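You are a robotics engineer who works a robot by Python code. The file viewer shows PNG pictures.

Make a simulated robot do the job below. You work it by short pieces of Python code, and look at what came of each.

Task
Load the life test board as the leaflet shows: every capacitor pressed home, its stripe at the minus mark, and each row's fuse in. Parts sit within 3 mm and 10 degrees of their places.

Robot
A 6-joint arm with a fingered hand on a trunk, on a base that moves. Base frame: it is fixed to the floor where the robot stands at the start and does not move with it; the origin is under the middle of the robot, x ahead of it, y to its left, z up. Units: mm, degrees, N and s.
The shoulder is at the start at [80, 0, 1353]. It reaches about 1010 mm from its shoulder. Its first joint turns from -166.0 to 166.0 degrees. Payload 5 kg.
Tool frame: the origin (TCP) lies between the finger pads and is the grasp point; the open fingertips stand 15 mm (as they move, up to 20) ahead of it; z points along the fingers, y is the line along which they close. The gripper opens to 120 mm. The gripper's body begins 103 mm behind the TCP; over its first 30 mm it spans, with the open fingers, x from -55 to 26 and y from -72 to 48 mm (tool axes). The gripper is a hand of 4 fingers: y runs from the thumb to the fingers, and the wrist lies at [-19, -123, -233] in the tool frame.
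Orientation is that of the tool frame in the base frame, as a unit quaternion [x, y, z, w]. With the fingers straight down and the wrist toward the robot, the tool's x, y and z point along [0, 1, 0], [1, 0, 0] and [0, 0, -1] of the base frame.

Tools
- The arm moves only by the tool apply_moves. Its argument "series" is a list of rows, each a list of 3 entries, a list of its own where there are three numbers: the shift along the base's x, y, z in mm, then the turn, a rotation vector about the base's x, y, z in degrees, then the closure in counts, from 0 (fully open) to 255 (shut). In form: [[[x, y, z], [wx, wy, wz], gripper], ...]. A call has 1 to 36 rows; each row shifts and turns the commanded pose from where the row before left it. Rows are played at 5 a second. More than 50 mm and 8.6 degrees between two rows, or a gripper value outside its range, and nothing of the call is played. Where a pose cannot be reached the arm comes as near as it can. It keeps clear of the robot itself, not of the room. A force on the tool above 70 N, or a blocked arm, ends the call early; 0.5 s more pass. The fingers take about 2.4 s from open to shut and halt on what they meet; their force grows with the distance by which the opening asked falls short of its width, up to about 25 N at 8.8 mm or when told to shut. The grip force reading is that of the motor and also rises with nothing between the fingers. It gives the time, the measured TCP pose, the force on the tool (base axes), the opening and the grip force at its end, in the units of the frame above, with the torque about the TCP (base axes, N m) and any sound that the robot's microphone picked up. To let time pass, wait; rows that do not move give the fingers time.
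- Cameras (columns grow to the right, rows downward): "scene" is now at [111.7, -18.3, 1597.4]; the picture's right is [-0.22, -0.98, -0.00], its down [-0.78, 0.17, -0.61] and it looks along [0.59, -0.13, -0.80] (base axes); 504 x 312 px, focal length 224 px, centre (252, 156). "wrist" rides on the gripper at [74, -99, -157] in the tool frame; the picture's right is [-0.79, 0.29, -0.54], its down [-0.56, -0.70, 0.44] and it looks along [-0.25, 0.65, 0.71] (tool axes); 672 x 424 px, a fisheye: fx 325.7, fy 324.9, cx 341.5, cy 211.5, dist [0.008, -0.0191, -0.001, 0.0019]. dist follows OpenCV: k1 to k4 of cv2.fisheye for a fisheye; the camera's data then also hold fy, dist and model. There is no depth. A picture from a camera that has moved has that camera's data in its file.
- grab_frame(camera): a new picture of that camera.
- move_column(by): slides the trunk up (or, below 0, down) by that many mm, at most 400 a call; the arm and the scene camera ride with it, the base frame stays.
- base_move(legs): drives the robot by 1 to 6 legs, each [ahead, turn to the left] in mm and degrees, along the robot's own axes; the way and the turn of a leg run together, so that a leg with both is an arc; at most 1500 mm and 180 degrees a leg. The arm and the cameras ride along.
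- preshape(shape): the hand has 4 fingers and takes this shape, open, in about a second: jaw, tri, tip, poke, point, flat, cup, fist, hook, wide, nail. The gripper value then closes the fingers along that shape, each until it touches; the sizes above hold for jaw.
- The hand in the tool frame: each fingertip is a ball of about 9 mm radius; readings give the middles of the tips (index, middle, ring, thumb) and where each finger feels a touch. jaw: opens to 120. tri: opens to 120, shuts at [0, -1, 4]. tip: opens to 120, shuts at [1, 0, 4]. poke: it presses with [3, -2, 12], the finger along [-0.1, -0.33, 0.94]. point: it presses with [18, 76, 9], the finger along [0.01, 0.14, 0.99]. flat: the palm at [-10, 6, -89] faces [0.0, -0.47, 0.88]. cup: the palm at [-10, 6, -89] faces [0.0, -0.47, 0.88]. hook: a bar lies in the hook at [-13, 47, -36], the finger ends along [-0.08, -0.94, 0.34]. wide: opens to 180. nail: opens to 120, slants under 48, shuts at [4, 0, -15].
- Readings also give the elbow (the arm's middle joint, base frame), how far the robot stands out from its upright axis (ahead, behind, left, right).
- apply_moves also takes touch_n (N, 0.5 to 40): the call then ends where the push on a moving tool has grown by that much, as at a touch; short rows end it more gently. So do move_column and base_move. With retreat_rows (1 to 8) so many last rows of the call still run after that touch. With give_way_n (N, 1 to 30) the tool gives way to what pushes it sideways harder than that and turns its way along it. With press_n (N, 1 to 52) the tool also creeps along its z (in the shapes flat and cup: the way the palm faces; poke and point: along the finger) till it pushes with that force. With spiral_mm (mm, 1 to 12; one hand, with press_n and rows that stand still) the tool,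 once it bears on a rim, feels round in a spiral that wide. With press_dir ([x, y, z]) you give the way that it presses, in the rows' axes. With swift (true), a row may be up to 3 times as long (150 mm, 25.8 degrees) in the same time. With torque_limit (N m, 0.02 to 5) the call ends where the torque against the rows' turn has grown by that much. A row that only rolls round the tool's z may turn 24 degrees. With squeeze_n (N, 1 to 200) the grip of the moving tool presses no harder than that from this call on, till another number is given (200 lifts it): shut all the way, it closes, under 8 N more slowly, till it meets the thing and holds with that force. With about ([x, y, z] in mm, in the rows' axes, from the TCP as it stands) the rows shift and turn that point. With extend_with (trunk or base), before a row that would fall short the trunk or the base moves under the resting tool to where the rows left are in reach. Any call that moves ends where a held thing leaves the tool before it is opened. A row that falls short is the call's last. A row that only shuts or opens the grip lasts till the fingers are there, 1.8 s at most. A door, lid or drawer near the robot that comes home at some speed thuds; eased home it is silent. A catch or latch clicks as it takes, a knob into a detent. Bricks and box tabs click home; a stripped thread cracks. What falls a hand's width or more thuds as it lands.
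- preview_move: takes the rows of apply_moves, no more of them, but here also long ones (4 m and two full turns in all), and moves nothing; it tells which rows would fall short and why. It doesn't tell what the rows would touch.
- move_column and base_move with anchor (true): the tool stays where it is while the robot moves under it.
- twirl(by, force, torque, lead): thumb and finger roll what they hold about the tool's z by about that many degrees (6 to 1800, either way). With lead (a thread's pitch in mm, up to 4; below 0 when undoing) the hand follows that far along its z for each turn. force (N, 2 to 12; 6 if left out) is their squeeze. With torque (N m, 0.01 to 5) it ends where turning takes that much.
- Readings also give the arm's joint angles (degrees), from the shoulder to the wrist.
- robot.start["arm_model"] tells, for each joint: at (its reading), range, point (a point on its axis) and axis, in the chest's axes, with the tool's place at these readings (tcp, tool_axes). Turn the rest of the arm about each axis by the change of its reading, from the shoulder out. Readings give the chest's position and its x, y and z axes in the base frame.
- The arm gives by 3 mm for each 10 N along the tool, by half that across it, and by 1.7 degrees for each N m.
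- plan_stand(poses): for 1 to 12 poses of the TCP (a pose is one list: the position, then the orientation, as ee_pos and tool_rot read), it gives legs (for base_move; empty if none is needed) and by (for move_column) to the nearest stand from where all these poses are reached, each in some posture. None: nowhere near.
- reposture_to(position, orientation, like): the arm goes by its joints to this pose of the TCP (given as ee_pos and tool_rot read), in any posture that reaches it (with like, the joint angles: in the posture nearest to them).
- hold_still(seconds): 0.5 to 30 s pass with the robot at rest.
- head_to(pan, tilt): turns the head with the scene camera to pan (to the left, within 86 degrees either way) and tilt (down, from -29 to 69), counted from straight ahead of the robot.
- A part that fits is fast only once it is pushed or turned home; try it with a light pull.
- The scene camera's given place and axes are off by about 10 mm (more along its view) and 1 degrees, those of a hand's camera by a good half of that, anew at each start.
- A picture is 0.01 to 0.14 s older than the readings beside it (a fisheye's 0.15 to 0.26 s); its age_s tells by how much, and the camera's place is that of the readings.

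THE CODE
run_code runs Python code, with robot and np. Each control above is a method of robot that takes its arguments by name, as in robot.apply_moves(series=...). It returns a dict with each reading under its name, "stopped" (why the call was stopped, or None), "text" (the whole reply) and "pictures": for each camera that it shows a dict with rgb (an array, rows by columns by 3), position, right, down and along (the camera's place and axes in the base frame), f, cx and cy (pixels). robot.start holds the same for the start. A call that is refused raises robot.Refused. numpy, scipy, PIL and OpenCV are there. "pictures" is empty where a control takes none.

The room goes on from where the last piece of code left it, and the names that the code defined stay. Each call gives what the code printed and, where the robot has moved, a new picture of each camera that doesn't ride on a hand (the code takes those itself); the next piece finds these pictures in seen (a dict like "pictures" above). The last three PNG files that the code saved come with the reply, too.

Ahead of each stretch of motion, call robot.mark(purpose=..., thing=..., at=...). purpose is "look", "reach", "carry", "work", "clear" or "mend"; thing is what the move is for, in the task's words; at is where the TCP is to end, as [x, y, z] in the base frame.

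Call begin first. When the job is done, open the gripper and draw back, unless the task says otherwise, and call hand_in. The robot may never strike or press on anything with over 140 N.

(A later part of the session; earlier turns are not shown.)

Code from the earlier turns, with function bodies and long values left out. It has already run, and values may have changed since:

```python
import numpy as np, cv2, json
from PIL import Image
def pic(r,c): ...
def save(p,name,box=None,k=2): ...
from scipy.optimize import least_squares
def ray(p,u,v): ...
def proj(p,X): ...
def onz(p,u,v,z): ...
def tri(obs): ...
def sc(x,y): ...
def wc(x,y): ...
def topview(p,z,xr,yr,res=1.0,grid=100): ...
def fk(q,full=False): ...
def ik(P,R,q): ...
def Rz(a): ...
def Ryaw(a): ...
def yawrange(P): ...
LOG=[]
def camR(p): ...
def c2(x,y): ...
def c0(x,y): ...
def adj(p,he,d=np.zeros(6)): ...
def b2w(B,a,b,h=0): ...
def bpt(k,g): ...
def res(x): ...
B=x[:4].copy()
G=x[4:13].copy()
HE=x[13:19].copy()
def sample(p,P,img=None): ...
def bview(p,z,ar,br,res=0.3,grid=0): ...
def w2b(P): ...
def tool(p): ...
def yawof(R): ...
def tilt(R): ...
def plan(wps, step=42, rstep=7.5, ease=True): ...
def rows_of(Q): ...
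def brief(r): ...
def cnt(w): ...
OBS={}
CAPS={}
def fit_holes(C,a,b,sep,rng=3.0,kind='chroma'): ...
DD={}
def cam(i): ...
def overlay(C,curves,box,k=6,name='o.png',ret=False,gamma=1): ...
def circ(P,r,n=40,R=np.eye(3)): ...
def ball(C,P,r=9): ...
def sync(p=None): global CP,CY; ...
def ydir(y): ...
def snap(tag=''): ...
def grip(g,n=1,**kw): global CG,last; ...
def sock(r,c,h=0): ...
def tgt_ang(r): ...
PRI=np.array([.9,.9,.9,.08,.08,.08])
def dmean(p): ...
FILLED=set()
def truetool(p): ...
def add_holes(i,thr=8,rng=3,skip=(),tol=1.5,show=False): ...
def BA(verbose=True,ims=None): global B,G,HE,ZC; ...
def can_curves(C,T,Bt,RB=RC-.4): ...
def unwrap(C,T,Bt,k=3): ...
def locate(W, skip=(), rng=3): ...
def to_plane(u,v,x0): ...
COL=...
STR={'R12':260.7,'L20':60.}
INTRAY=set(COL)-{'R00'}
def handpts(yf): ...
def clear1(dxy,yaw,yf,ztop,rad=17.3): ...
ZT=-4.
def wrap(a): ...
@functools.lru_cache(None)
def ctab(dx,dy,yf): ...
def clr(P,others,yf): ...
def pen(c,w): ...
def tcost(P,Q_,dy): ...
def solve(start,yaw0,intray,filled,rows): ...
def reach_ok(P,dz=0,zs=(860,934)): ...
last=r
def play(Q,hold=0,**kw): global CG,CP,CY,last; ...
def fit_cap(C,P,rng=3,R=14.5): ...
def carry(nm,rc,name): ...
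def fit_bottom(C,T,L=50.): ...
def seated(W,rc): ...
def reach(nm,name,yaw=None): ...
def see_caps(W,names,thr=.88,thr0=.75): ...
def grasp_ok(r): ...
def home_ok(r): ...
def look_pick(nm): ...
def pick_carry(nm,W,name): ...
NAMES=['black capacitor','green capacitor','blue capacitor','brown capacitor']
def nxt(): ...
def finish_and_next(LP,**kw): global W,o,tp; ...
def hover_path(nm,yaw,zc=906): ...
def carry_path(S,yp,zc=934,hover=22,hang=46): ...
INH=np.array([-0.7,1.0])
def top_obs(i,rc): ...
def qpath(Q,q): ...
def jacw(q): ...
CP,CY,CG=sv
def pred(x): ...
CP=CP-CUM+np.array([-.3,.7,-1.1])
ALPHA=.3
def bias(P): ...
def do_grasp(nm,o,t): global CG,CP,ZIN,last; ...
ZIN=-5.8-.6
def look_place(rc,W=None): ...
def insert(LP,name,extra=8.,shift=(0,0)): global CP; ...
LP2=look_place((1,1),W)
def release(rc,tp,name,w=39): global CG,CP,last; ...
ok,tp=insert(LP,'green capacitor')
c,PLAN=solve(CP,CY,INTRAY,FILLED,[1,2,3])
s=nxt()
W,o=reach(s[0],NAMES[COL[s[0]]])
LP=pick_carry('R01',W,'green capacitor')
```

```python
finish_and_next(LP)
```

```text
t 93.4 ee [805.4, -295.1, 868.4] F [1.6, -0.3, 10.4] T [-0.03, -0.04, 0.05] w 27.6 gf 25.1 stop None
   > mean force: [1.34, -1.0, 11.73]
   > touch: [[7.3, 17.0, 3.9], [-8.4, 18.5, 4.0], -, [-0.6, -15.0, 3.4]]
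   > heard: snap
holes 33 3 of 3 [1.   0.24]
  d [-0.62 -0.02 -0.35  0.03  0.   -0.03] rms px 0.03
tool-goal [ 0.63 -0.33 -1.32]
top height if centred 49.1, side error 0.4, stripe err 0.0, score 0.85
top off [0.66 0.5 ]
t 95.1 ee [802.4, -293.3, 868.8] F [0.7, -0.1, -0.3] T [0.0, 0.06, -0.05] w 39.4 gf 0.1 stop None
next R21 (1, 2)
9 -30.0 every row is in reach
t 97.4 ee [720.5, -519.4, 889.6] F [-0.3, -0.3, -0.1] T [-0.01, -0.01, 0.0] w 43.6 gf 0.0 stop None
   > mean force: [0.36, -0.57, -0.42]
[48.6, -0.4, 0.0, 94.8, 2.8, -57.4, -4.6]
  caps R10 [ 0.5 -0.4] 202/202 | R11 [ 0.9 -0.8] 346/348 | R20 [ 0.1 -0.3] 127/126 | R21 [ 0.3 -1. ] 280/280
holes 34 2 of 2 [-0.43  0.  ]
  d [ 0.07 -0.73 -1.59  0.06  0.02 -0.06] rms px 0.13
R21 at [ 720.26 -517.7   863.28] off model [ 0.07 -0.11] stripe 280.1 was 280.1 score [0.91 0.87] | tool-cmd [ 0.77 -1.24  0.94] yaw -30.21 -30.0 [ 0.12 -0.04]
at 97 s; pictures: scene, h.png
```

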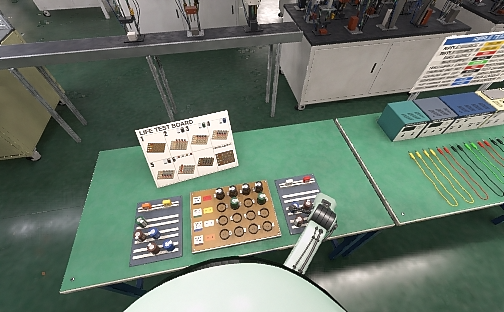

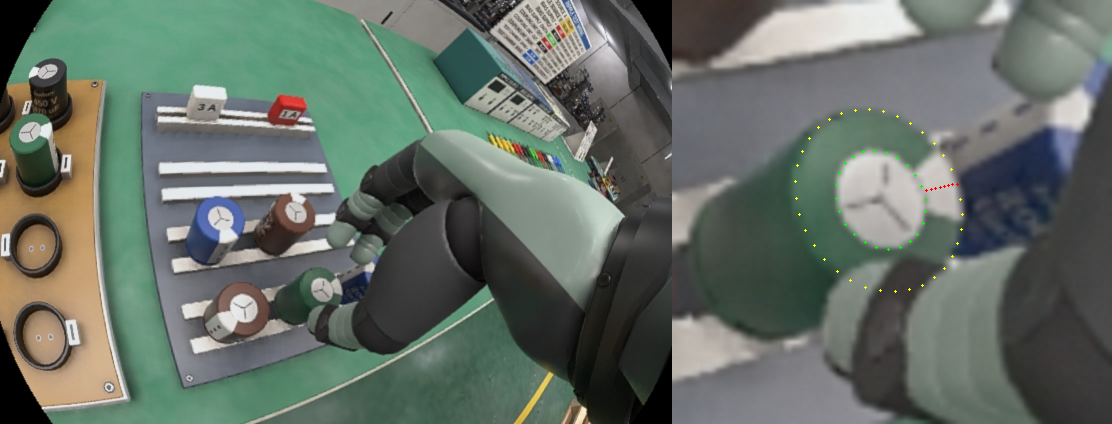

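```python
LP=pick_carry('R21',W,'green capacitor')
```

```text
t 100.1 ee [719.6, -517.0, 858.2] F [0.2, 0.2, -0.5] T [-0.03, 0.02, -0.02] w 27.7 gf 18.1 stop None
   > mean force: [0.32, -0.04, 0.07]
   > touch: [[9.0, 14.8, 4.1], [-8.6, 16.0, 4.3], -, [0.5, -16.9, 2.7]]
[[12.2, 21.1, 3.7], [-11.3, 22.3, 4.2], [-32.0, -7.7, -72.1], [0.9, -24.2, 2.7]]
  caps R10 [0.1 0.3] 202/202 | R11 [0.3 0.5] 346/348 | R20 [0.1 0.6] 127/126
holes 35 2 of 2 [-0.21  0.12]
  d [ 0.86 -1.45  0.51  0.03  0.04 -0.02] rms px 0.13
tool-cmd [-1.2   0.26 -1.2 ]
11 -27.2 every row is in reach
t 102.8 ee [788.1, -237.2, 894.2] F [-0.5, 0.2, -0.1] T [0.0, 0.04, -0.01] w 25.7 gf 24.9 stop None
   > mean force: [0.38, 0.39, -1.18]
   > touch: [[8.7, 15.9, 5.0], [-8.6, 16.0, 3.2], -, [1.1, -15.6, 3.0]]
[4.9, 0.5, 0.0, 94.7, -23.3, -66.3, 41.0]
holes 36 7 of 7 [0.05 0.62]
  d [-0.63 -0.02  0.47 -0.04  0.04  0.02] rms px 0.08
in hand [ 0.68  1.79 -5.5 ] stripe err -6.0 score [0.84 0.73] top-socket [-0.29 -1.3  74.56] tool-cmd [-1.25 -2.93  1.06] tilt [-0.03  0.29]
at 103 s; pictures: scene, o.png
```

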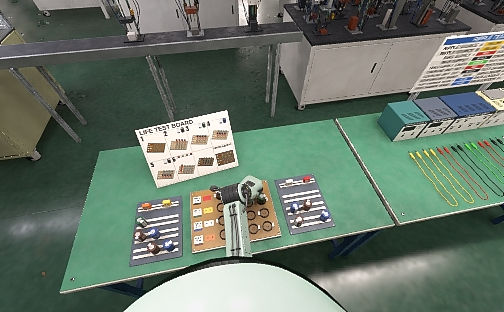

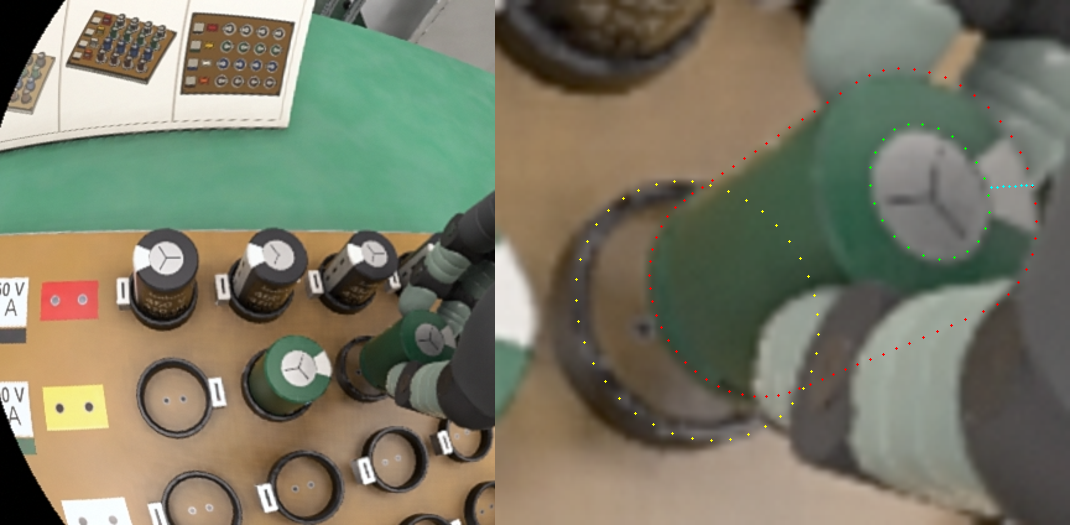

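```python
def fit_y(C,T,phi):
    img=np.log(C['rgb'].astype(float).mean(-1)+20); rr=np.arange(1.5,6.3,.4); best=[]
    for dx in np.arange(-.75,.8,.25):
      for dy in np.arange(-.75,.8,.25):
        A=np.radians(phi+np.arange(-14,14.1,.5)[:,None,None]+np.array([60,180,300])[None,:,None])
        U=np.stack([np.cos(A),np.sin(A),0*A],-1); V=np.stack([-np.sin(A),np.cos(A),0*A],-1)
        P=T+[dx,dy,0]+U*rr[None,None,:,None]
        s=(sample(C,P+V*1.2,img)+sample(C,P-V*1.2,img)-2*sample(C,P,img)).mean((1,2))
        best.append((s.max(),phi+np.arange(-14,14.1,.5)[s.argmax()],dx,dy))
    return max(best)
for i,nm in((34,'R21'),(34,'R20'),(34,'R10'),(30,'R01')):
    C=cam(i);o_=fit_cap(C,CAPS[nm]);print(nm,round(o_[1],1),np.round(fit_y(C,o_[0],o_[1]),2))
C=cam(LP['W']['i']);f=tgt_ang(1)+LP['err'];print('held',round(f,1),np.round(fit_y(C,LP['T'],f),2),'target',tgt_ang(1))
for rc in [(0,0),(0,1),(0,2),(1,1)]:
    o_=fit_cap(C,sock(*rc,50));print(rc,o_[0]-sock(*rc,50),round(o_[1],1),np.round(fit_y(C,o_[0],o_[1]),2))
```

```text
R21 280.1 [  0.39 281.12  -0.25   0.  ]
R20 127.2 [  0.57 125.73  -0.25   0.  ]
R10 201.9 [  0.44 200.35  -0.25   0.  ]
R01 347.2 [  0.39 346.23  -0.25   0.  ]
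held -83.1 [  0.44 -77.57  -0.75   0.25] target -77.08710304570134
(0, 0) [ 0.11 -1.96  0.  ] 101.1 [  0.7  103.1   -0.25   0.  ]
(0, 1) [ 0.29 -0.78  0.  ] 102.0 [  0.3  105.     0.25   0.25]
(0, 2) [-0.11  0.19  0.  ] 103.1 [  0.38 104.12   0.     0.25]
(1, 1) [-0.2   0.59  0.  ] 283.5 [  0.54 283.47   0.     0.  ]
at 103 s; pictures: none, as the robot has not moved
```

```python
_lp=look_place
def look_place(rc,W=None):
    L=_lp(rc,W); C=cam(L['W']['i']); y=fit_y(C,L['T'],tgt_ang(rc[0])+L['err']); ey=wrap(y[1]-tgt_ang(rc[0]))
    print('vent err',round(ey,1),np.round(y,2)[[0,2,3]]); L['err']=.5*(L['err']+ey); L['T']=L['T']+.5*np.array([y[2],y[3],0]); return L
LP['err']=-2.8; LP['T']=LP['T']+[-.4,.1,0]
finish_and_next(LP)
```

```text
t 105.6 ee [789.6, -234.3, 867.7] F [1.5, -2.3, 14.1] T [-0.02, -0.02, -0.06] w 26.5 gf 24.3 stop None
   > mean force: [0.18, -1.88, 13.26]
   > touch: [[8.1, 15.2, 4.0], [-9.8, 16.3, 4.1], -, [0.9, -17.4, 3.5]]
   > heard: snap
holes 37 7 of 7 [-0.3  -0.28]
  d [ 0.65  0.18 -0.33 -0.11 -0.    0.01] rms px 0.06
tool-goal [ 1.15  1.51 -1.19]
top height if centred 48.9, side error 1.3, stripe err -0.6, score 0.87
top off [0.67 1.47]
t 107.3 ee [788.3, -233.2, 868.5] F [-0.4, 0.4, -0.6] T [0.0, 0.0, 0.01] w 41.3 gf 0.1 stop None
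next L00 (1, 0)
14 40.0 every row is in reach
t 110.8 ee [679.8, 223.9, 886.7] F [0.1, 0.0, -0.8] T [0.0, 0.04, -0.03] w 44.6 gf 0.1 stop None
   > mean force: [-0.07, 0.13, -0.1]
[-37.7, 17.3, 0.0, 71.6, -9.5, -53.0, 15.6]
  caps L10 [-0.5  0.2] 185/182
  d [ 0.64 -0.04  0.64 -0.   -0.01 -0.  ] rms px 0.0
L00 at [678.43 221.53 863.28] off model [-0.26 -0.53] stripe 236.6 was 244.0 score [0.87 0.88] | tool-cmd [ 1.37  1.56 -0.87] yaw 39.82 40.0 [-0.21  0.  ]
at 111 s; pictures: scene, h.png
```

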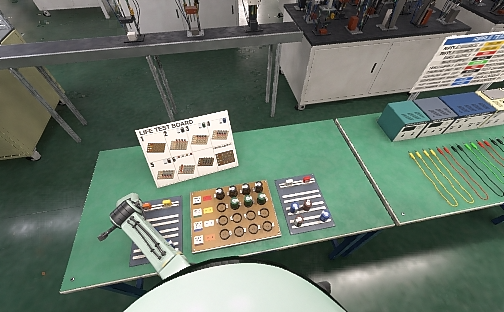

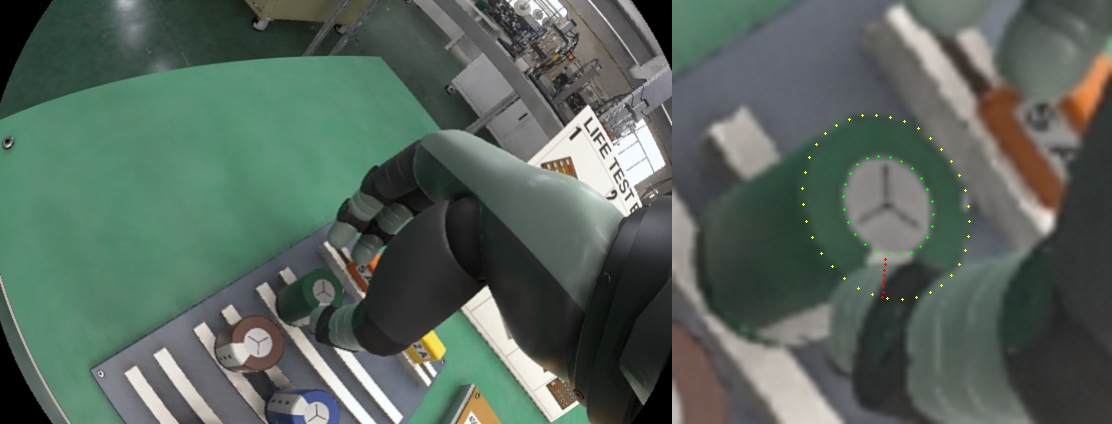

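```python
def stripe(C,o,prior,yaw):
    y=fit_y(C,o[0],prior)
    hidden=abs(wrap(prior-(yaw+200)))<60 or abs(wrap(o[1]-y[1]))>7
    a=y[1] if hidden else y[1]+.5*wrap(o[1]-y[1])
    print('  stripe: sector %.1f vent %.1f (%.2f) prior %.1f -> %.1f'%(o[1]%360,y[1]%360,y[0],prior%360,a%360))
    return o[0]+.5*np.array([y[2],y[3],0]),a%360,o[2],o[3]
def look_place(rc,W=None):
    if W is None: W=snap('hover socket'); locate(W,skip=[rc])
    C=cam(W['i']); t,R=truetool(W)
    o=fit_cap(C,t+R@np.r_[INH,.5*ZIN+.5*(ZT-1.2)],rng=4.5,R=14); o=stripe(C,o,tgt_ang(rc[0]),CY); T=o[0]; Bt=T-[0,0,50]; S=sock(*rc)
    print('in hand',R.T@(T-t),'stripe err',round(wrap(o[1]-tgt_ang(rc[0])),1),'score',np.round(o[2:],2),'top-socket',(T-S),'tool-cmd',t-CP,'tilt',tilt(R))
    cur=[(c[0],(255,0,0)) for c in can_curves(C,T,Bt)]+[(circ(T,9.2,24),(0,255,0)),(circ(sock(*rc,11),21.5),(255,255,0)),(T+np.outer(np.arange(10,18),ydir(o[1])),(0,255,255))]
    a=overlay(C,cur,(260,235,375,340),5,ret=True,gamma=.7); b=np.array(Image.fromarray(W['rgb'][:,:400]).resize((495,525),Image.BICUBIC))
    Image.fromarray(np.hstack([b,a])).save('o.png')
    return dict(W=W,t=t,T=T,Bt=Bt,err=wrap(o[1]-tgt_ang(rc[0])),rc=rc)
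def pick_carry(nm,W,name):
    i=W['i'];C=cam(i);t,R=truetool(W);o=fit_cap(C,CAPS[nm],R=14)
    if o[3]<.7 or np.linalg.norm(o[0]-CAPS[nm])>3: print('unsure of the can',o); return None
    o=stripe(C,o,STR[nm],CY)
    r,Wc=do_grasp(nm,o,t)
    if not grasp_ok(r):
        r=grip(255,n=2)
    if not grasp_ok(r):
        save(snap('grip?'),'o.png',(230,200,450,400),4); print('grip not even'); return None
    return carry(nm,[s[1] for s in PLAN if s[0]==nm][0],name)
def insert(LP,name,extra=8.,shift=(0,0)):
    global CP
    rc=LP['rc'];S=sock(*rc);CP=CP+ALPHA*(LP['t']-CP); y=CY-LP['err']
    h=Rz(-LP['err'])@(LP['T']-LP['t']); goal=S+[0,0,50]-h; goal[:2]+=shift; d=goal-CP; drop=-d[2]; zh=goal[2]
    hs=[drop-3,drop-7,13,9,6,3,.5,-2,-4.5,-extra]; hs=[v for k,v in enumerate(hs) if k<2 or v<hs[1]-1.5]
    Q=np.array([np.r_[CP,CY,255]]+[np.r_[CP[:2]+d[:2]*(.8 if k==0 else 1),zh+v,CY+(y-CY)*(.8 if k==0 else 1),255] for k,v in enumerate(hs)])
    robot.mark(purpose='work',thing=name,at=[float(v) for v in goal])
    r=play(Q,hold=3,touch_n=22)
    W=snap('pressed'); locate(W,skip=[rc]); t,R=truetool(W); print('tool-goal',t-goal)
    C=cam(W['i']); e3=stripe(C,fit_cap(C,sock(*rc,50),R=14),tgt_ang(rc[0]),CY); off=e3[0]-sock(*rc,50); print('top off',off[:2],'stripe err',round(wrap(e3[1]-tgt_ang(rc[0])),1))
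    ok=home_ok(r) and np.linalg.norm(off)<2.5 and abs(wrap(e3[1]-tgt_ang(rc[0])))<6
    if not ok: save(W,'o.png',(255,232,375,342),5)
    return ok,t
LP=pick_carry('L00',W,'green capacitor')
```

```text
stripe: sector 236.6 vent 245.0 (0.39) prior 244.0 -> 245.0
t 113.5 ee [677.6, 222.4, 860.3] F [0.0, -0.9, -0.3] T [0.01, -0.02, 0.02] w 28.1 gf 17.3 stop None
   > mean force: [-0.08, 0.06, 0.14]
   > touch: [[6.5, 13.5, 5.0], [-7.3, 14.5, 4.3], -, [-0.7, -19.2, 4.0]]
[[10.8, 19.4, 4.0], [-11.6, 20.7, 4.4], [-32.9, -7.6, -71.1], [0.0, -25.5, 2.0]]
  caps L10 [0.3 0.5] 186/182
  d [ 0.29 -0.04  0.82 -0.01  0.01 -0.  ] rms px 0.0
tool-cmd [-0.33 -0.07 -0.04]
13 77.9 every row is in reach
t 116.9 ee [759.5, -115.8, 893.7] F [-0.1, 0.8, -1.4] T [0.01, 0.01, -0.03] w 24.9 gf 17.5 stop None
   > mean force: [-0.18, 0.24, -0.5]
   > touch: [[6.9, 12.5, 4.7], [-7.9, 15.3, 4.9], -, [-1.6, -18.7, 2.8]]
[11.7, 11.6, 0.0, 80.8, 35.9, -83.0, -76.4]
holes 40 7 of 7 [-0.25 -0.25]
  d [ 0.41  0.35 -0.84 -0.01 -0.05 -0.01] rms px 0.08
  stripe: sector 287.7 vent 282.9 (0.42) prior 282.9 -> 282.9
in hand [-1.63 -1.35 -4.92] stripe err 0.0 score [0.9  0.84] top-socket [-1.32 -2.2  73.32] tool-cmd [-1.12  0.88  0.4 ] tilt [0.02 0.17]
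at 117 s; pictures: scene, o.png
```

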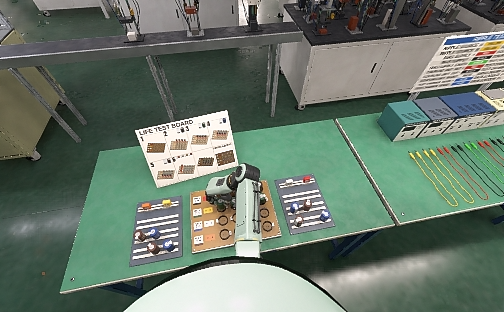

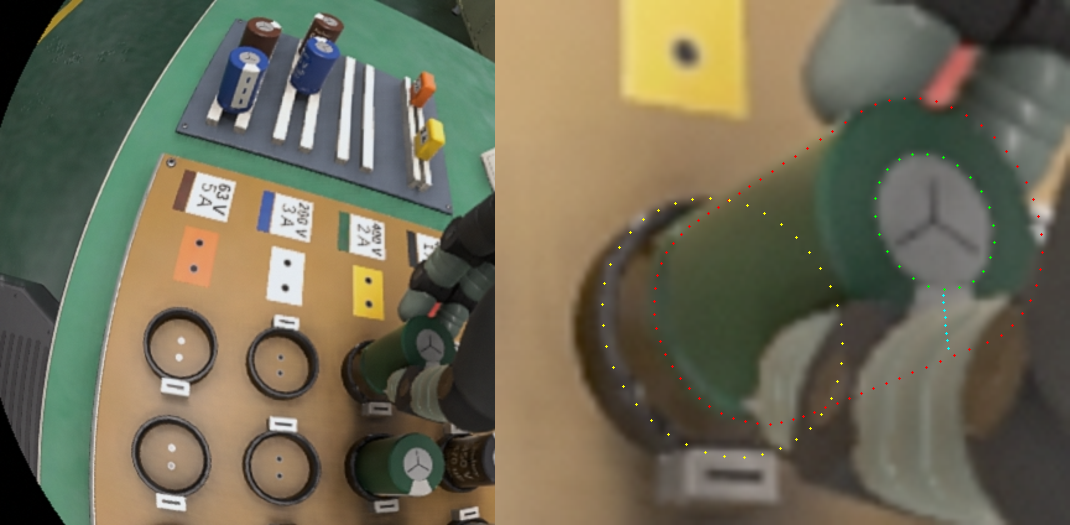

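```python
ok,tp=insert(LP,'green capacitor'); print(ok)
if ok:
    release(LP['rc'],tp,'green capacitor')
    c,PLAN=solve(CP,CY,INTRAY,FILLED,[2,3]); print(c,len(PLAN))
    for s in PLAN: print(s[0],s[1],[float(v) for v in s[2:]])
    s=nxt(); Q=hover_path(s[0],float(s[2])); print(robot.preview_move(series=rows_of(Q))['text'])
```

```text
t 119.7 ee [760.9, -112.8, 869.5] F [-2.1, -2.6, 12.9] T [-0.12, 0.01, -0.01] w 24.1 gf 25.3 stop None
   > mean force: [-2.05, -3.56, 12.9]
   > touch: [[8.4, 12.7, 4.5], [-9.0, 14.1, 3.5], -, [-1.3, -18.9, 3.1]]
   > heard: snap
holes 41 7 of 7 [-0.27 -0.31]
  d [-0.32 -0.07  0.51  0.   -0.03 -0.06] rms px 0.07
tool-goal [ 0.8   0.62 -1.1 ]
  stripe: sector 285.7 vent 282.9 (0.48) prior 282.9 -> 282.9
top off [0.21 0.43] stripe err 0.0
True
t 121.4 ee [760.4, -112.7, 869.9] F [-0.1, 0.3, 0.3] T [0.04, 0.03, -0.01] w 40.6 gf 0.0 stop None
192.24239037391277 8
L22 (2, 0) [150.0, -49.7, 5.7, 15.2]
L11 (2, 1) [-15.0, -36.1, 7.5, 7.8]
R22 (2, 3) [20.0, 63.2, 19.6, 9.1]
R10 (2, 2) [65.0, -33.8, 9.8, 3.2]
R11 (3, 3) [-25.0, -89.7, 21.8, 33.6]
R20 (3, 2) [-85.0, 71.9, 40.0, 9.3]
L21 (3, 0) [85.0, -49.6, 11.6, 15.1]
L10 (3, 1) [-40.0, 60.6, 40.0, 3.5]
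every row is in reach
fingertips at the last pose, as now bent (base frame): [[554.0, 82.0, 883.0], [565.0, 103.0, 883.0], [607.0, 102.0, 954.0], [610.0, 63.0, 885.0]]
at 121 s; pictures: scene
```

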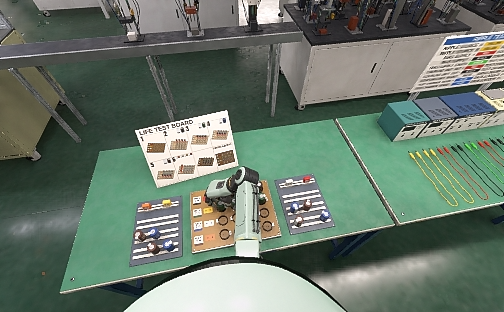

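```python
s=nxt(); W,o=reach(s[0],NAMES[COL[s[0]]])
```

```text
12 150.0 every row is in reach
t 124.3 ee [580.9, 78.9, 889.5] F [0.2, 0.3, -1.0] T [0.0, -0.01, -0.02] w 43.6 gf 0.1 stop None
   > mean force: [-0.24, -0.03, -0.44]
[-21.8, 18.3, 0.0, 70.5, 34.4, -103.3, -109.9]
  caps L22 [-1.1  0.5] 303/303
holes 42 1 of 1 [ 0.14 -1.26]
  d [ 0.57 -0.71 -0.69  0.01 -0.04  0.08] rms px 0.05
L22 at [584.14  76.81 863.28] off model [0.08 0.02] stripe 302.9 was 302.6 score [0.9  0.81] | tool-cmd [-2.02  3.15  0.94] yaw 150.05 150.0 [-0.2   0.12]
at 124 s; pictures: scene, h.png
```

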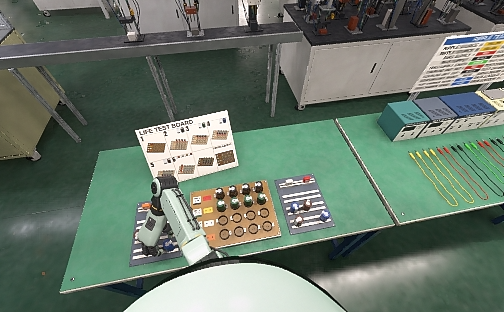

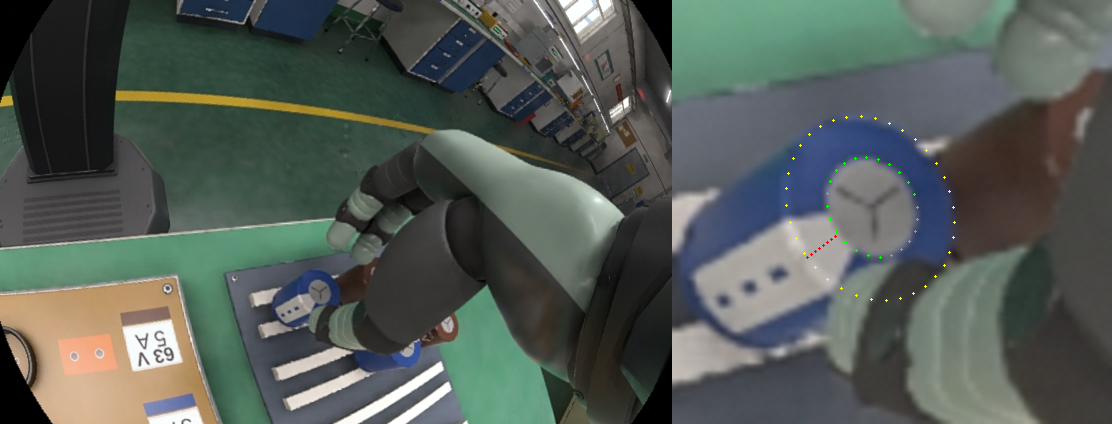

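```python
ALPHA=.5
LP=pick_carry('L22',W,'blue capacitor')
ALPHA=.35
```

```text
stripe: sector 302.9 vent 302.1 (0.41) prior 302.6 -> 302.1
t 127.0 ee [584.6, 74.7, 860.2] F [0.6, -0.2, 0.0] T [0.03, 0.02, 0.02] w 27.3 gf 19.6 stop None
   > mean force: [0.09, -0.07, 0.21]
   > touch: [[8.7, 17.0, 3.7], [-8.7, 16.2, 3.7], -, [1.5, -15.8, 3.1]]
[[12.5, 20.4, 3.9], [-11.3, 21.9, 3.6], [-32.8, -8.3, -71.5], [1.1, -24.2, 2.6]]
  caps L10 [0.3 0. ] 180/182 | L11 [ 0. -0.] 124/124
holes 43 1 of 1 [0.97 0.26]
  d [-0.96 -0.01  0.14  0.02  0.03 -0.05] rms px 0.12
tool-cmd [ 0.11  0.55 -0.42]
27 -49.2 every row is in reach
t 132.9 ee [702.5, -127.1, 893.6] F [-0.9, 0.3, -1.0] T [-0.02, -0.03, 0.02] w 25.1 gf 24.9 stop None
   > mean force: [0.5, 0.02, -1.02]
   > touch: [[8.8, 16.8, 3.8], [-8.3, 15.9, 4.6], -, [0.3, -17.1, 3.0]]
[-19.9, 0.1, 0.0, 95.0, -36.7, -90.3, 81.7]
holes 44 4 of 4 [ 0.54 -0.14]
  d [ 0.6   0.53  0.52  0.03 -0.03 -0.07] rms px 0.06
  stripe: sector 106.3 vent 102.9 (0.43) prior 102.9 -> 102.9
in hand [ 0.88  0.39 -5.11] stripe err 0.0 score [0.91 0.65] top-socket [ 0.85  2.69 74.08] tool-cmd [0.12 0.34 0.97] tilt [0.06 0.14]
at 133 s; pictures: scene, o.png
```

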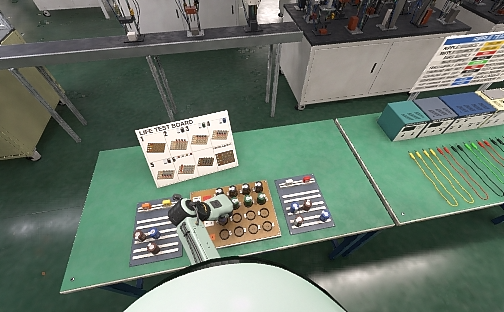

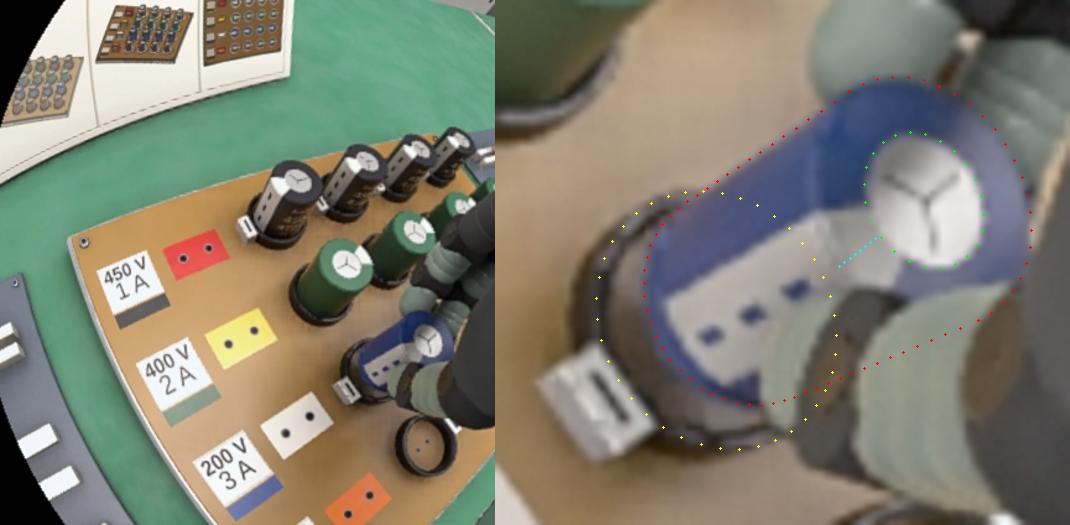

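```python
finish_and_next(LP)
```

```text
t 135.7 ee [702.8, -130.2, 867.8] F [-3.3, 0.6, 18.1] T [0.0, 0.0, 0.02] w 25.8 gf 24.4 stop None
   > mean force: [-3.77, 0.79, 17.62]
   > touch: [[8.0, 15.2, 4.7], [-8.7, 15.1, 3.6], -, [0.4, -17.2, 3.3]]
   > heard: snap
holes 45 4 of 4 [ 0.44 -0.17]
  d [ 0.51  0.32  0.84  0.    0.   -0.04] rms px 0.07
tool-goal [ 1.29  0.14 -0.88]
  stripe: sector 103.7 vent 102.9 (0.41) prior 102.9 -> 102.9
top off [0.55 0.22] stripe err 0.0
t 137.4 ee [702.6, -130.6, 868.1] F [0.3, 0.2, -0.3] T [0.0, -0.02, -0.03] w 39.9 gf 0.1 stop None
next L11 (2, 1)
10 -15.0 every row is in reach
t 139.9 ee [631.5, 147.3, 887.6] F [0.2, -1.0, 0.0] T [0.02, 0.02, -0.03] w 43.3 gf 0.2 stop None
   > mean force: [-0.05, 0.11, -0.1]
[-48.6, 13.8, 0.0, 76.9, -36.4, -83.6, 80.0]
  caps L10 [-0.4  0.1] 185/182 | L11 [-0.1  0.4] 123/124 | L21 [-0.1  0.3] 56/58
holes 46 1 of 1 [-0.17 -0.16]
  d [ 0.92 -0.65  0.76  0.05 -0.02 -0.01] rms px 0.14
L11 at [631.48 148.99 863.28] off model [0.14 0.12] stripe 123.1 was 124.1 score [0.92 0.81] | tool-cmd [-0.62 -1.33  0.32] yaw -15.11 -15.0 [-0.14  0.15]
at 140 s; pictures: scene, h.png
```

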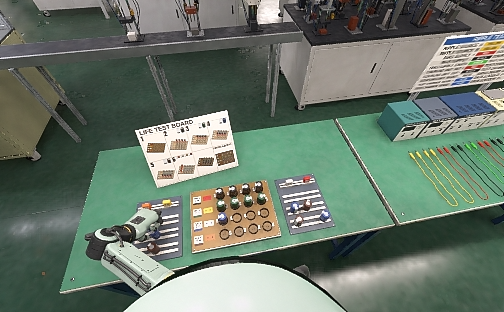

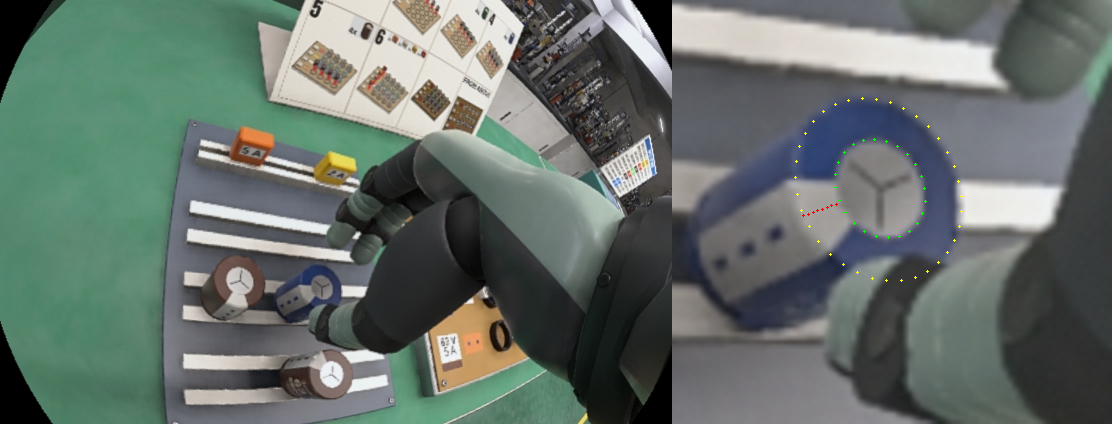

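```python
LP=pick_carry('L11',W,'blue capacitor')
```

```text
stripe: sector 123.1 vent 125.1 (0.47) prior 124.1 -> 124.1
t 143.0 ee [632.5, 150.3, 857.5] F [0.3, -0.4, 0.2] T [-0.01, -0.01, 0.01] w 29.3 gf 17.8 stop None
   > mean force: [0.01, 0.15, 0.18]
   > touch: [[6.9, 15.9, 3.7], [-9.1, 17.3, 3.9], -, [-1.5, -15.0, 3.7]]
[[10.3, 21.9, 3.7], [-11.3, 23.2, 4.0], [-32.8, -7.0, -75.5], [0.2, -23.7, 2.9]]
  caps L10 [0.6 1. ] 185/182 | L21 [0.9 1.3] 54/58
holes 47 1 of 1 [-2.3   1.52]
  d [-1.29 -0.82  0.34 -0.05  0.02 -0.07] rms px 0.03
tool-cmd [ 1.45 -0.25 -0.68]
13 -36.1 every row is in reach
t 146.1 ee [717.3, -186.5, 891.2] F [0.1, -0.4, -0.3] T [0.01, 0.0, 0.0] w 26.9 gf 25.2 stop None
   > mean force: [-0.06, 0.01, -1.07]
   > touch: [[7.2, 17.1, 3.9], [-8.4, 17.7, 3.9], -, [-1.6, -15.3, 3.8]]
[-8.4, -5.6, 0.0, 100.7, -32.0, -76.2, 61.4]
holes 48 5 of 5 [-0.67  0.29]
  d [ 0.35 -1.04  0.55 -0.02 -0.02  0.04] rms px 0.09
  stripe: sector 102.2 vent 106.4 (0.48) prior 102.9 -> 104.3
in hand [-0.73  2.62 -5.24] stripe err 1.4 score [0.86 0.77] top-socket [ 2.54  0.45 71.75] tool-cmd [ 1.51  0.61 -1.49] tilt [0.01 0.02]
at 146 s; pictures: scene, o.png
```

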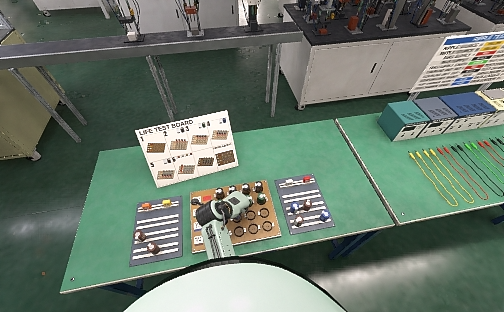

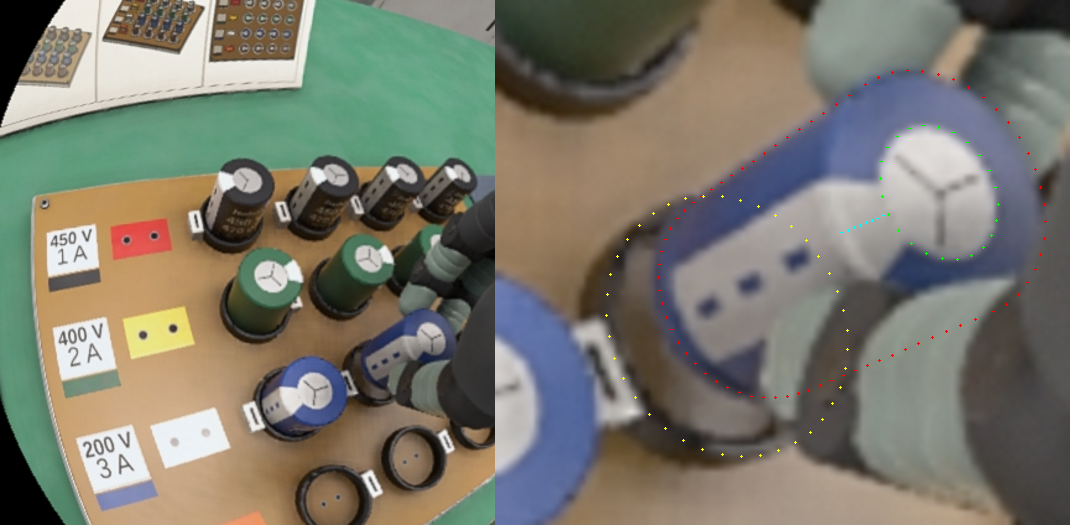

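```python
finish_and_next(LP)
```

```text
t 148.9 ee [715.5, -188.2, 868.3] F [-2.9, -1.9, 14.2] T [-0.02, -0.01, -0.02] w 27.1 gf 24.7 stop None
   > mean force: [-3.29, -1.56, 14.65]
   > touch: [[7.8, 15.2, 4.5], [-7.6, 17.3, 4.1], -, [-1.5, -16.2, 3.0]]
   > heard: snap
holes 49 5 of 5 [0.53 0.47]
  d [-0.77 -0.15  0.39  0.02 -0.03  0.1 ] rms px 0.12
tool-goal [ 1.26 -0.12 -1.52]
  stripe: sector 101.2 vent 101.9 (0.39) prior 102.9 -> 101.9
top off [0.89 0.65] stripe err -1.0
t 150.6 ee [714.7, -188.3, 867.8] F [0.7, 0.2, -0.2] T [-0.01, 0.04, -0.02] w 40.1 gf 0.0 stop None
next R22 (2, 3)
12 20.0 every row is in reach
t 153.7 ee [733.3, -580.0, 887.0] F [-0.2, 0.4, 0.1] T [-0.01, -0.03, 0.0] w 44.5 gf 0.1 stop None
   > mean force: [0.07, -0.24, -0.29]
[63.2, 18.3, 0.0, 70.1, 35.4, -76.1, -73.6]
  caps R10 [ 0.5 -0.6] 200/202 | R11 [ 0.6 -0.6] 348/348 | R20 [ 0.7 -0.3] 125/126 | R22 [ 0.6 -0. ] 59/60
  d [-1.29 -0.01  1.62  0.02  0.01  0.06] rms px 0.15
R22 at [ 733.53 -576.62  863.28] off model [0.04 0.11] stripe 58.6 was 59.7 score [0.95 0.91] | tool-cmd [-0.65 -3.06 -0.97] yaw 20.05 20.0 [0.17 0.05]
at 154 s; pictures: scene, h.png
```

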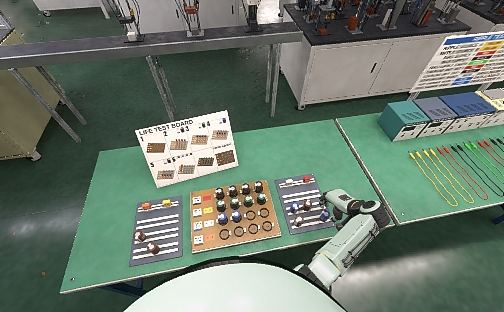

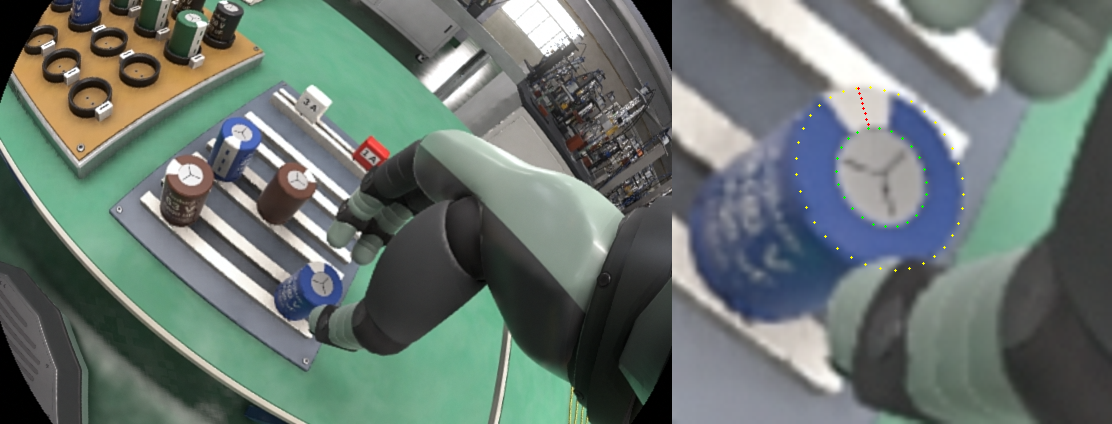

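```python
TOPM={}
def top_meas(C,rc,P=None):
    P=sock(*rc,50) if P is None else P; uv=proj(C,P); d=P-C['position']
    if not(15<uv[0]<655 and 15<uv[1]<410) or -d[2]/np.linalg.norm(d)<.55: return None
    if uv[0]>318 and uv[1]>120 and not(uv[1]>365): return None
    o=fit_cap(C,P,rng=3)
    if o and o[2]>.9 and o[3]>.8 and np.linalg.norm(o[0]-P)<4: return o
def learn_tops(i,filled):
    C=cam(i)
    for rc in filled:
        o=top_meas(C,rc)
        if o: TOPM.setdefault(rc,{})[i]=np.r_[(o[0]-sock(*rc,50))[:2],wrap(o[1]-tgt_ang(rc[0]))]
ORDER=[((0,3),11),((0,1),16),((0,2),20),((0,0),24),((1,1),29),((1,3),33),((1,2),37),((1,0),41),((2,0),45),((2,1),49)]
for p in LOG[15:]:
    i=p['i']
    if sum(k[0]==i and k[1][0]=='h' for k in OBS)>=3 and p['tag'] in('hover socket','pressed'): learn_tops(i,[rc for rc,j in ORDER if j<i])
for rc in sorted(TOPM): v=np.array(list(TOPM[rc].values())); print(rc,len(v),np.median(v,0),v.std(0))
def locate(W,skip=(),rng=3):
    i=W['i']; DD[i]=dmean(W); nh=add_holes(i,rng=rng,skip=skip,tol=2)
    ob=[(k,uv) for (j,k),uv in OBS.items() if j==i]
    P=[CAPS[k[1]] if k[0]=='c' else b2w(B,*bpt(k,G)) for k,uv in ob]; U=[uv for k,uv in ob]; sg=[.15 if k[0]=='h' else .3 for k,uv in ob]
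    C=cam(i); nt=0
    for rc in TOPM:
        if len(TOPM[rc])<2: continue
        X=sock(*rc,50)+np.r_[np.median(list(TOPM[rc].values()),0)[:2],0]; o=top_meas(C,rc,X)
        if o: P.append(X);U.append(proj(C,o[0]));sg.append(.4);nt+=1
    if not P: return
    P=np.array(P);U=np.array(U);sg=np.array(sg)[:,None]; dm=dmean(W)
    f=lambda d: np.r_[((proj(adj(W,HE,d),P)-U)/sg).ravel(),(d-dm)/PRI]
    s=least_squares(f,dm,loss='soft_l1',f_scale=2); DD[i]=s.x; print('  d',s.x,'tops',nt,'rms',round(s.fun[:-6].std(),2))
    if nh>=3 or nh+nt>=5: learn_tops(i,[rc for rc in FILLED if rc not in skip])
LP=pick_carry('R22',W,'blue capacitor')
```

```text
(0, 0) 8 [ 0.15 -2.   -2.17] [0.04 0.09 0.28]
(0, 1) 13 [ 0.32 -0.92 -1.53] [0.1  0.14 0.72]
(0, 2) 4 [-0.02  0.07  0.41] [0.21 0.25 0.47]
(0, 3) 2 [0.1  0.26 1.17] [0.02 0.08 0.49]
(1, 0) 4 [-0.14  0.87  1.72] [0.05 0.12 0.62]
(1, 1) 6 [-0.41  0.57  1.01] [0.11 0.24 0.32]
(2, 0) 2 [ 0.05 -0.25  0.57] [0.03 0.01 0.16]
  stripe: sector 58.6 vent 59.7 (0.38) prior 59.7 -> 59.2
t 156.4 ee [732.1, -576.3, 858.7] F [-0.1, 0.1, 1.2] T [-0.04, 0.01, -0.01] w 29.1 gf 18.7 stop None
   > mean force: [-0.01, 0.0, -0.08]
   > touch: [[8.5, 16.1, 4.3], [-8.9, 16.5, 3.9], -, [1.1, -16.1, 2.5]]
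[[11.1, 21.3, 3.8], [-12.1, 22.0, 3.9], [-33.3, -7.9, -71.9], [0.1, -22.2, 2.9]]
  caps R10 [-0.5  0. ] 201/202 | R11 [-0.4  0.1] 348/348 | R20 [-0.4  0.2] 124/126
  d [ 0.81 -0.2  -0.03  0.   -0.01 -0.  ] tops 0 rms 0.18
tool-cmd [-0.38 -0.21 -0.45]
11 63.8 every row is in reach
t 159.1 ee [738.5, -313.4, 892.4] F [-0.6, -0.6, -0.4] T [-0.01, 0.0, -0.01] w 26.2 gf 25.1 stop None
   > mean force: [0.34, -0.2, -1.19]
   > touch: [[8.7, 14.9, 4.0], [-9.2, 15.9, 4.7], -, [0.4, -16.2, 3.6]]
[37.0, 9.0, 0.0, 84.0, 37.0, -90.1, -85.2]
holes 52 7 of 7 [ 0.69 -1.78]
  d [ 1.15  0.76  0.58  0.07 -0.08 -0.08] tops 1 rms 0.65
  stripe: sector 105.1 vent 101.4 (0.37) prior 102.9 -> 103.2
in hand [-0.12  0.81 -5.13] stripe err 0.3 score [0.83 0.8 ] top-socket [-3.49 -1.92 73.35] tool-cmd [-2.12 -1.6   0.22] tilt [ 0.07 -0.14]
at 159 s; pictures: scene, o.png
```

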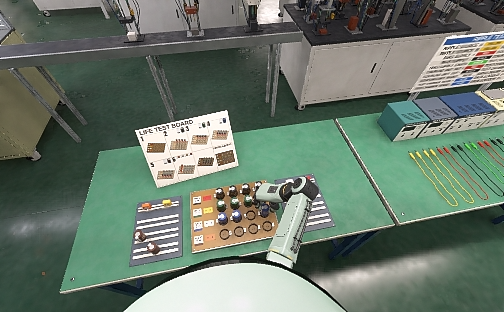

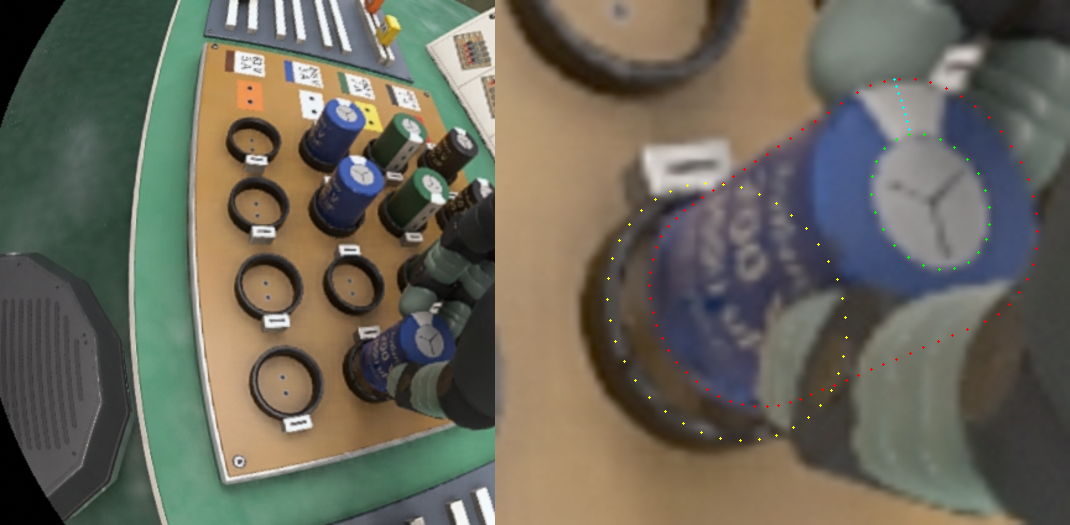

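```python
ALPHA=.45
finish_and_next(LP)
ALPHA=.35
```

```text
t 161.9 ee [743.5, -311.2, 868.7] F [-4.9, -2.4, 16.7] T [-0.04, 0.07, 0.08] w 25.8 gf 24.6 stop None
   > mean force: [-4.72, -1.99, 16.7]
   > touch: [[8.9, 15.1, 3.5], [-8.9, 15.5, 4.6], -, [0.2, -16.6, 3.3]]
   > heard: snap
holes 53 6 of 6 [-0.12 -0.72]
  d [ 1.19 -0.32  0.04  0.01 -0.   -0.05] tops 0 rms 0.17
tool-goal [ 0.64  0.44 -0.8 ]
  stripe: sector 105.0 vent 102.4 (0.36) prior 102.9 -> 103.7
top off [-0.02  0.16] stripe err 0.8
t 163.5 ee [745.0, -310.6, 868.9] F [-0.9, 0.0, -0.3] T [0.0, -0.01, 0.02] w 40.8 gf 0.2 stop None
next R10 (2, 2)
6 65.0 every row is in reach
t 165.2 ee [765.9, -444.5, 889.8] F [0.3, 0.4, -0.4] T [-0.01, -0.02, 0.01] w 44.6 gf 0.1 stop None
   > mean force: [0.28, -0.5, -0.47]
[48.9, 23.0, 0.0, 63.2, 36.3, -92.4, -99.7]
  caps R10 [0.2 0.8] 201/202 | R11 [0.7 0.2] 347/348 | R20 [-0.2  0.8] 124/126
holes 54 3 of 3 [ 1.18 -0.82]
  d [ 0.5  -1.46  0.13  0.23  0.01 -0.06] tops 0 rms 0.73
R10 at [ 767.51 -445.16  863.28] off model [0.07 0.13] stripe 200.7 was 201.7 score [0.92 0.85] | tool-cmd [-1.33  0.65  0.72] yaw 64.84 65.0 [-0.04  0.05]
at 165 s; pictures: scene, h.png
```

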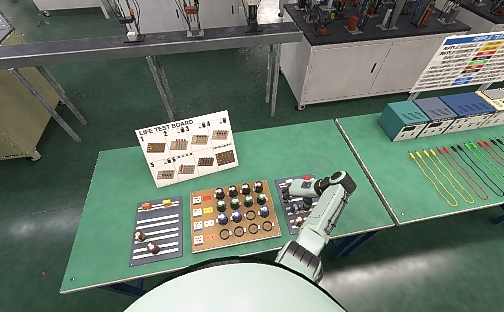

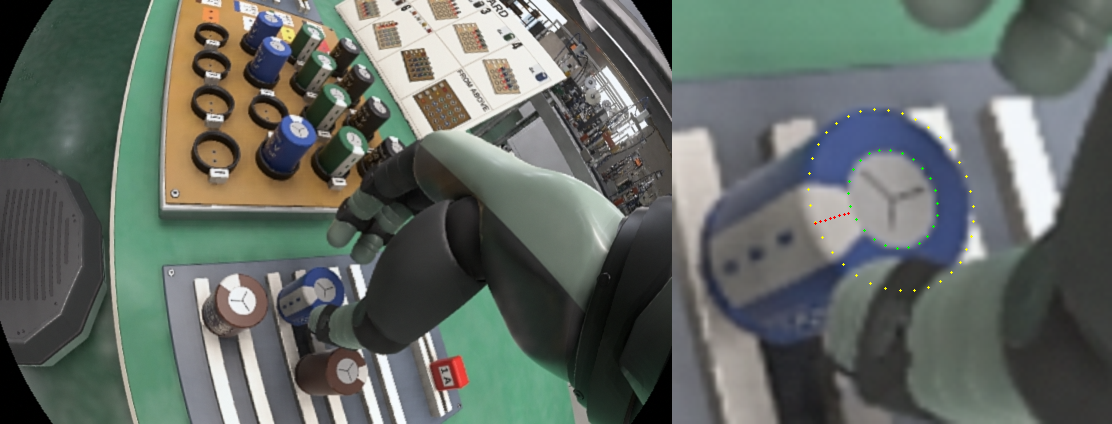

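```python
ALPHA=.25
LP=pick_carry('R10',W,'blue capacitor')
```

```text
stripe: sector 200.7 vent 202.2 (0.40) prior 201.7 -> 201.4
t 168.0 ee [766.9, -445.8, 862.3] F [-0.2, 0.6, -0.5] T [-0.02, 0.01, 0.0] w 31.8 gf 16.3 stop None
   > mean force: [-0.1, 0.0, 0.04]
   > touch: [[7.7, 15.8, 4.1], [-8.4, 17.7, 3.7], -, [-1.3, -15.8, 3.3]]
[[12.2, 21.9, 3.8], [-10.3, 23.3, 3.7], [-32.8, -9.0, -68.6], [-0.2, -23.3, 2.5]]
  caps R11 [ 0.8 -0.8] 348/348 | R20 [ 0.2 -0.2] 125/126
holes 55 1 of 1 [ 0.29 -0.06]
  d [ 0.39  0.29 -0.55  0.07  0.02 -0.01] tops 0 rms 0.73
tool-cmd [0.26 0.94 2.02]
15 -33.5 every row is in reach
t 171.6 ee [730.5, -247.8, 893.3] F [-0.1, 0.4, -0.9] T [-0.01, 0.04, -0.01] w 25.3 gf 17.0 stop None
   > mean force: [-0.24, 0.32, -0.95]
   > touch: [[7.6, 15.2, 5.0], [-8.5, 16.3, 3.8], -, [-1.7, -17.4, 3.8]]
[3.1, -6.9, 0.0, 102.2, -27.0, -69.4, 48.4]
holes 56 5 of 5 [-0.58 -0.14]
  d [-0.07 -0.89  0.2  -0.03 -0.07  0.01] tops 7 rms 0.7
  stripe: sector 107.2 vent 101.9 (0.31) prior 102.9 -> 104.6
in hand [-0.52  0.87 -3.89] stripe err 1.6 score [0.71 0.65] top-socket [ 1.66  1.17 72.55] tool-cmd [1.98 0.13 0.66] tilt [-0.06 -0.04]
at 172 s; pictures: scene, o.png
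```

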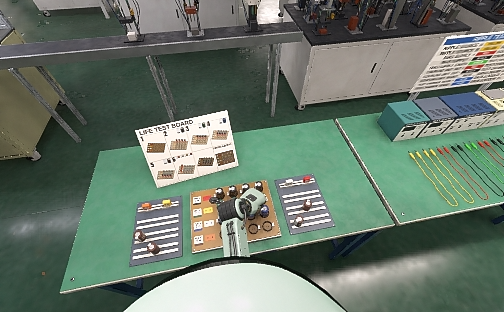

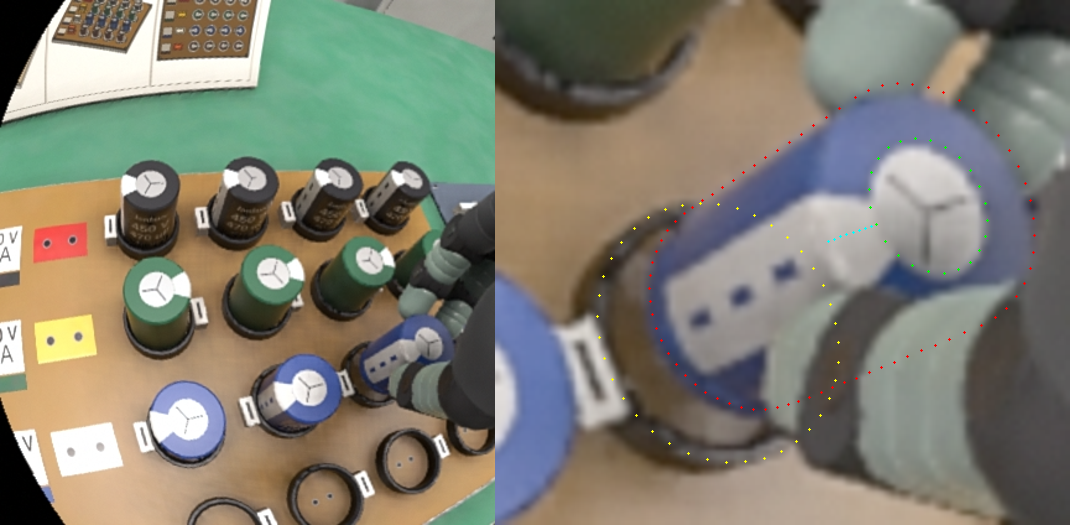

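```python
LP['err']=0.3
ok,tp=insert(LP,'blue capacitor',shift=(.5,.05)); print(ok)
if ok:
    release(LP['rc'],tp,'blue capacitor')
    STR['L10']=184.;STR['L21']=56.;STR['R20']=125.3
    c,PLAN=solve(CP,CY,INTRAY,FILLED,[3]); print(c,len(PLAN))
    for s in PLAN: print(s[0],s[1],[float(v) for v in s[2:]])
    s=nxt(); W,o=reach(s[0],NAMES[COL[s[0]]])
```

```text
t 174.4 ee [730.0, -249.1, 871.4] F [-3.7, 1.5, 18.0] T [0.05, 0.08, -0.01] w 26.5 gf 25.0 stop None
   > mean force: [-3.95, 1.11, 18.09]
   > touch: [[6.5, 15.1, 3.4], [-9.0, 16.5, 2.9], -, [-1.8, -16.1, 2.7]]
   > heard: snap
holes 57 5 of 5 [-0.05 -0.52]
  d [ 0.35 -0.47  0.4  -0.   -0.02 -0.  ] tops 7 rms 0.61
tool-goal [0.94 0.52 0.32]
  stripe: sector 109.0 vent 89.9 (0.20) prior 102.9 -> 89.9
top off [ 1.92 -0.98] stripe err -13.0
False
at 174 s; pictures: scene, o.png
```

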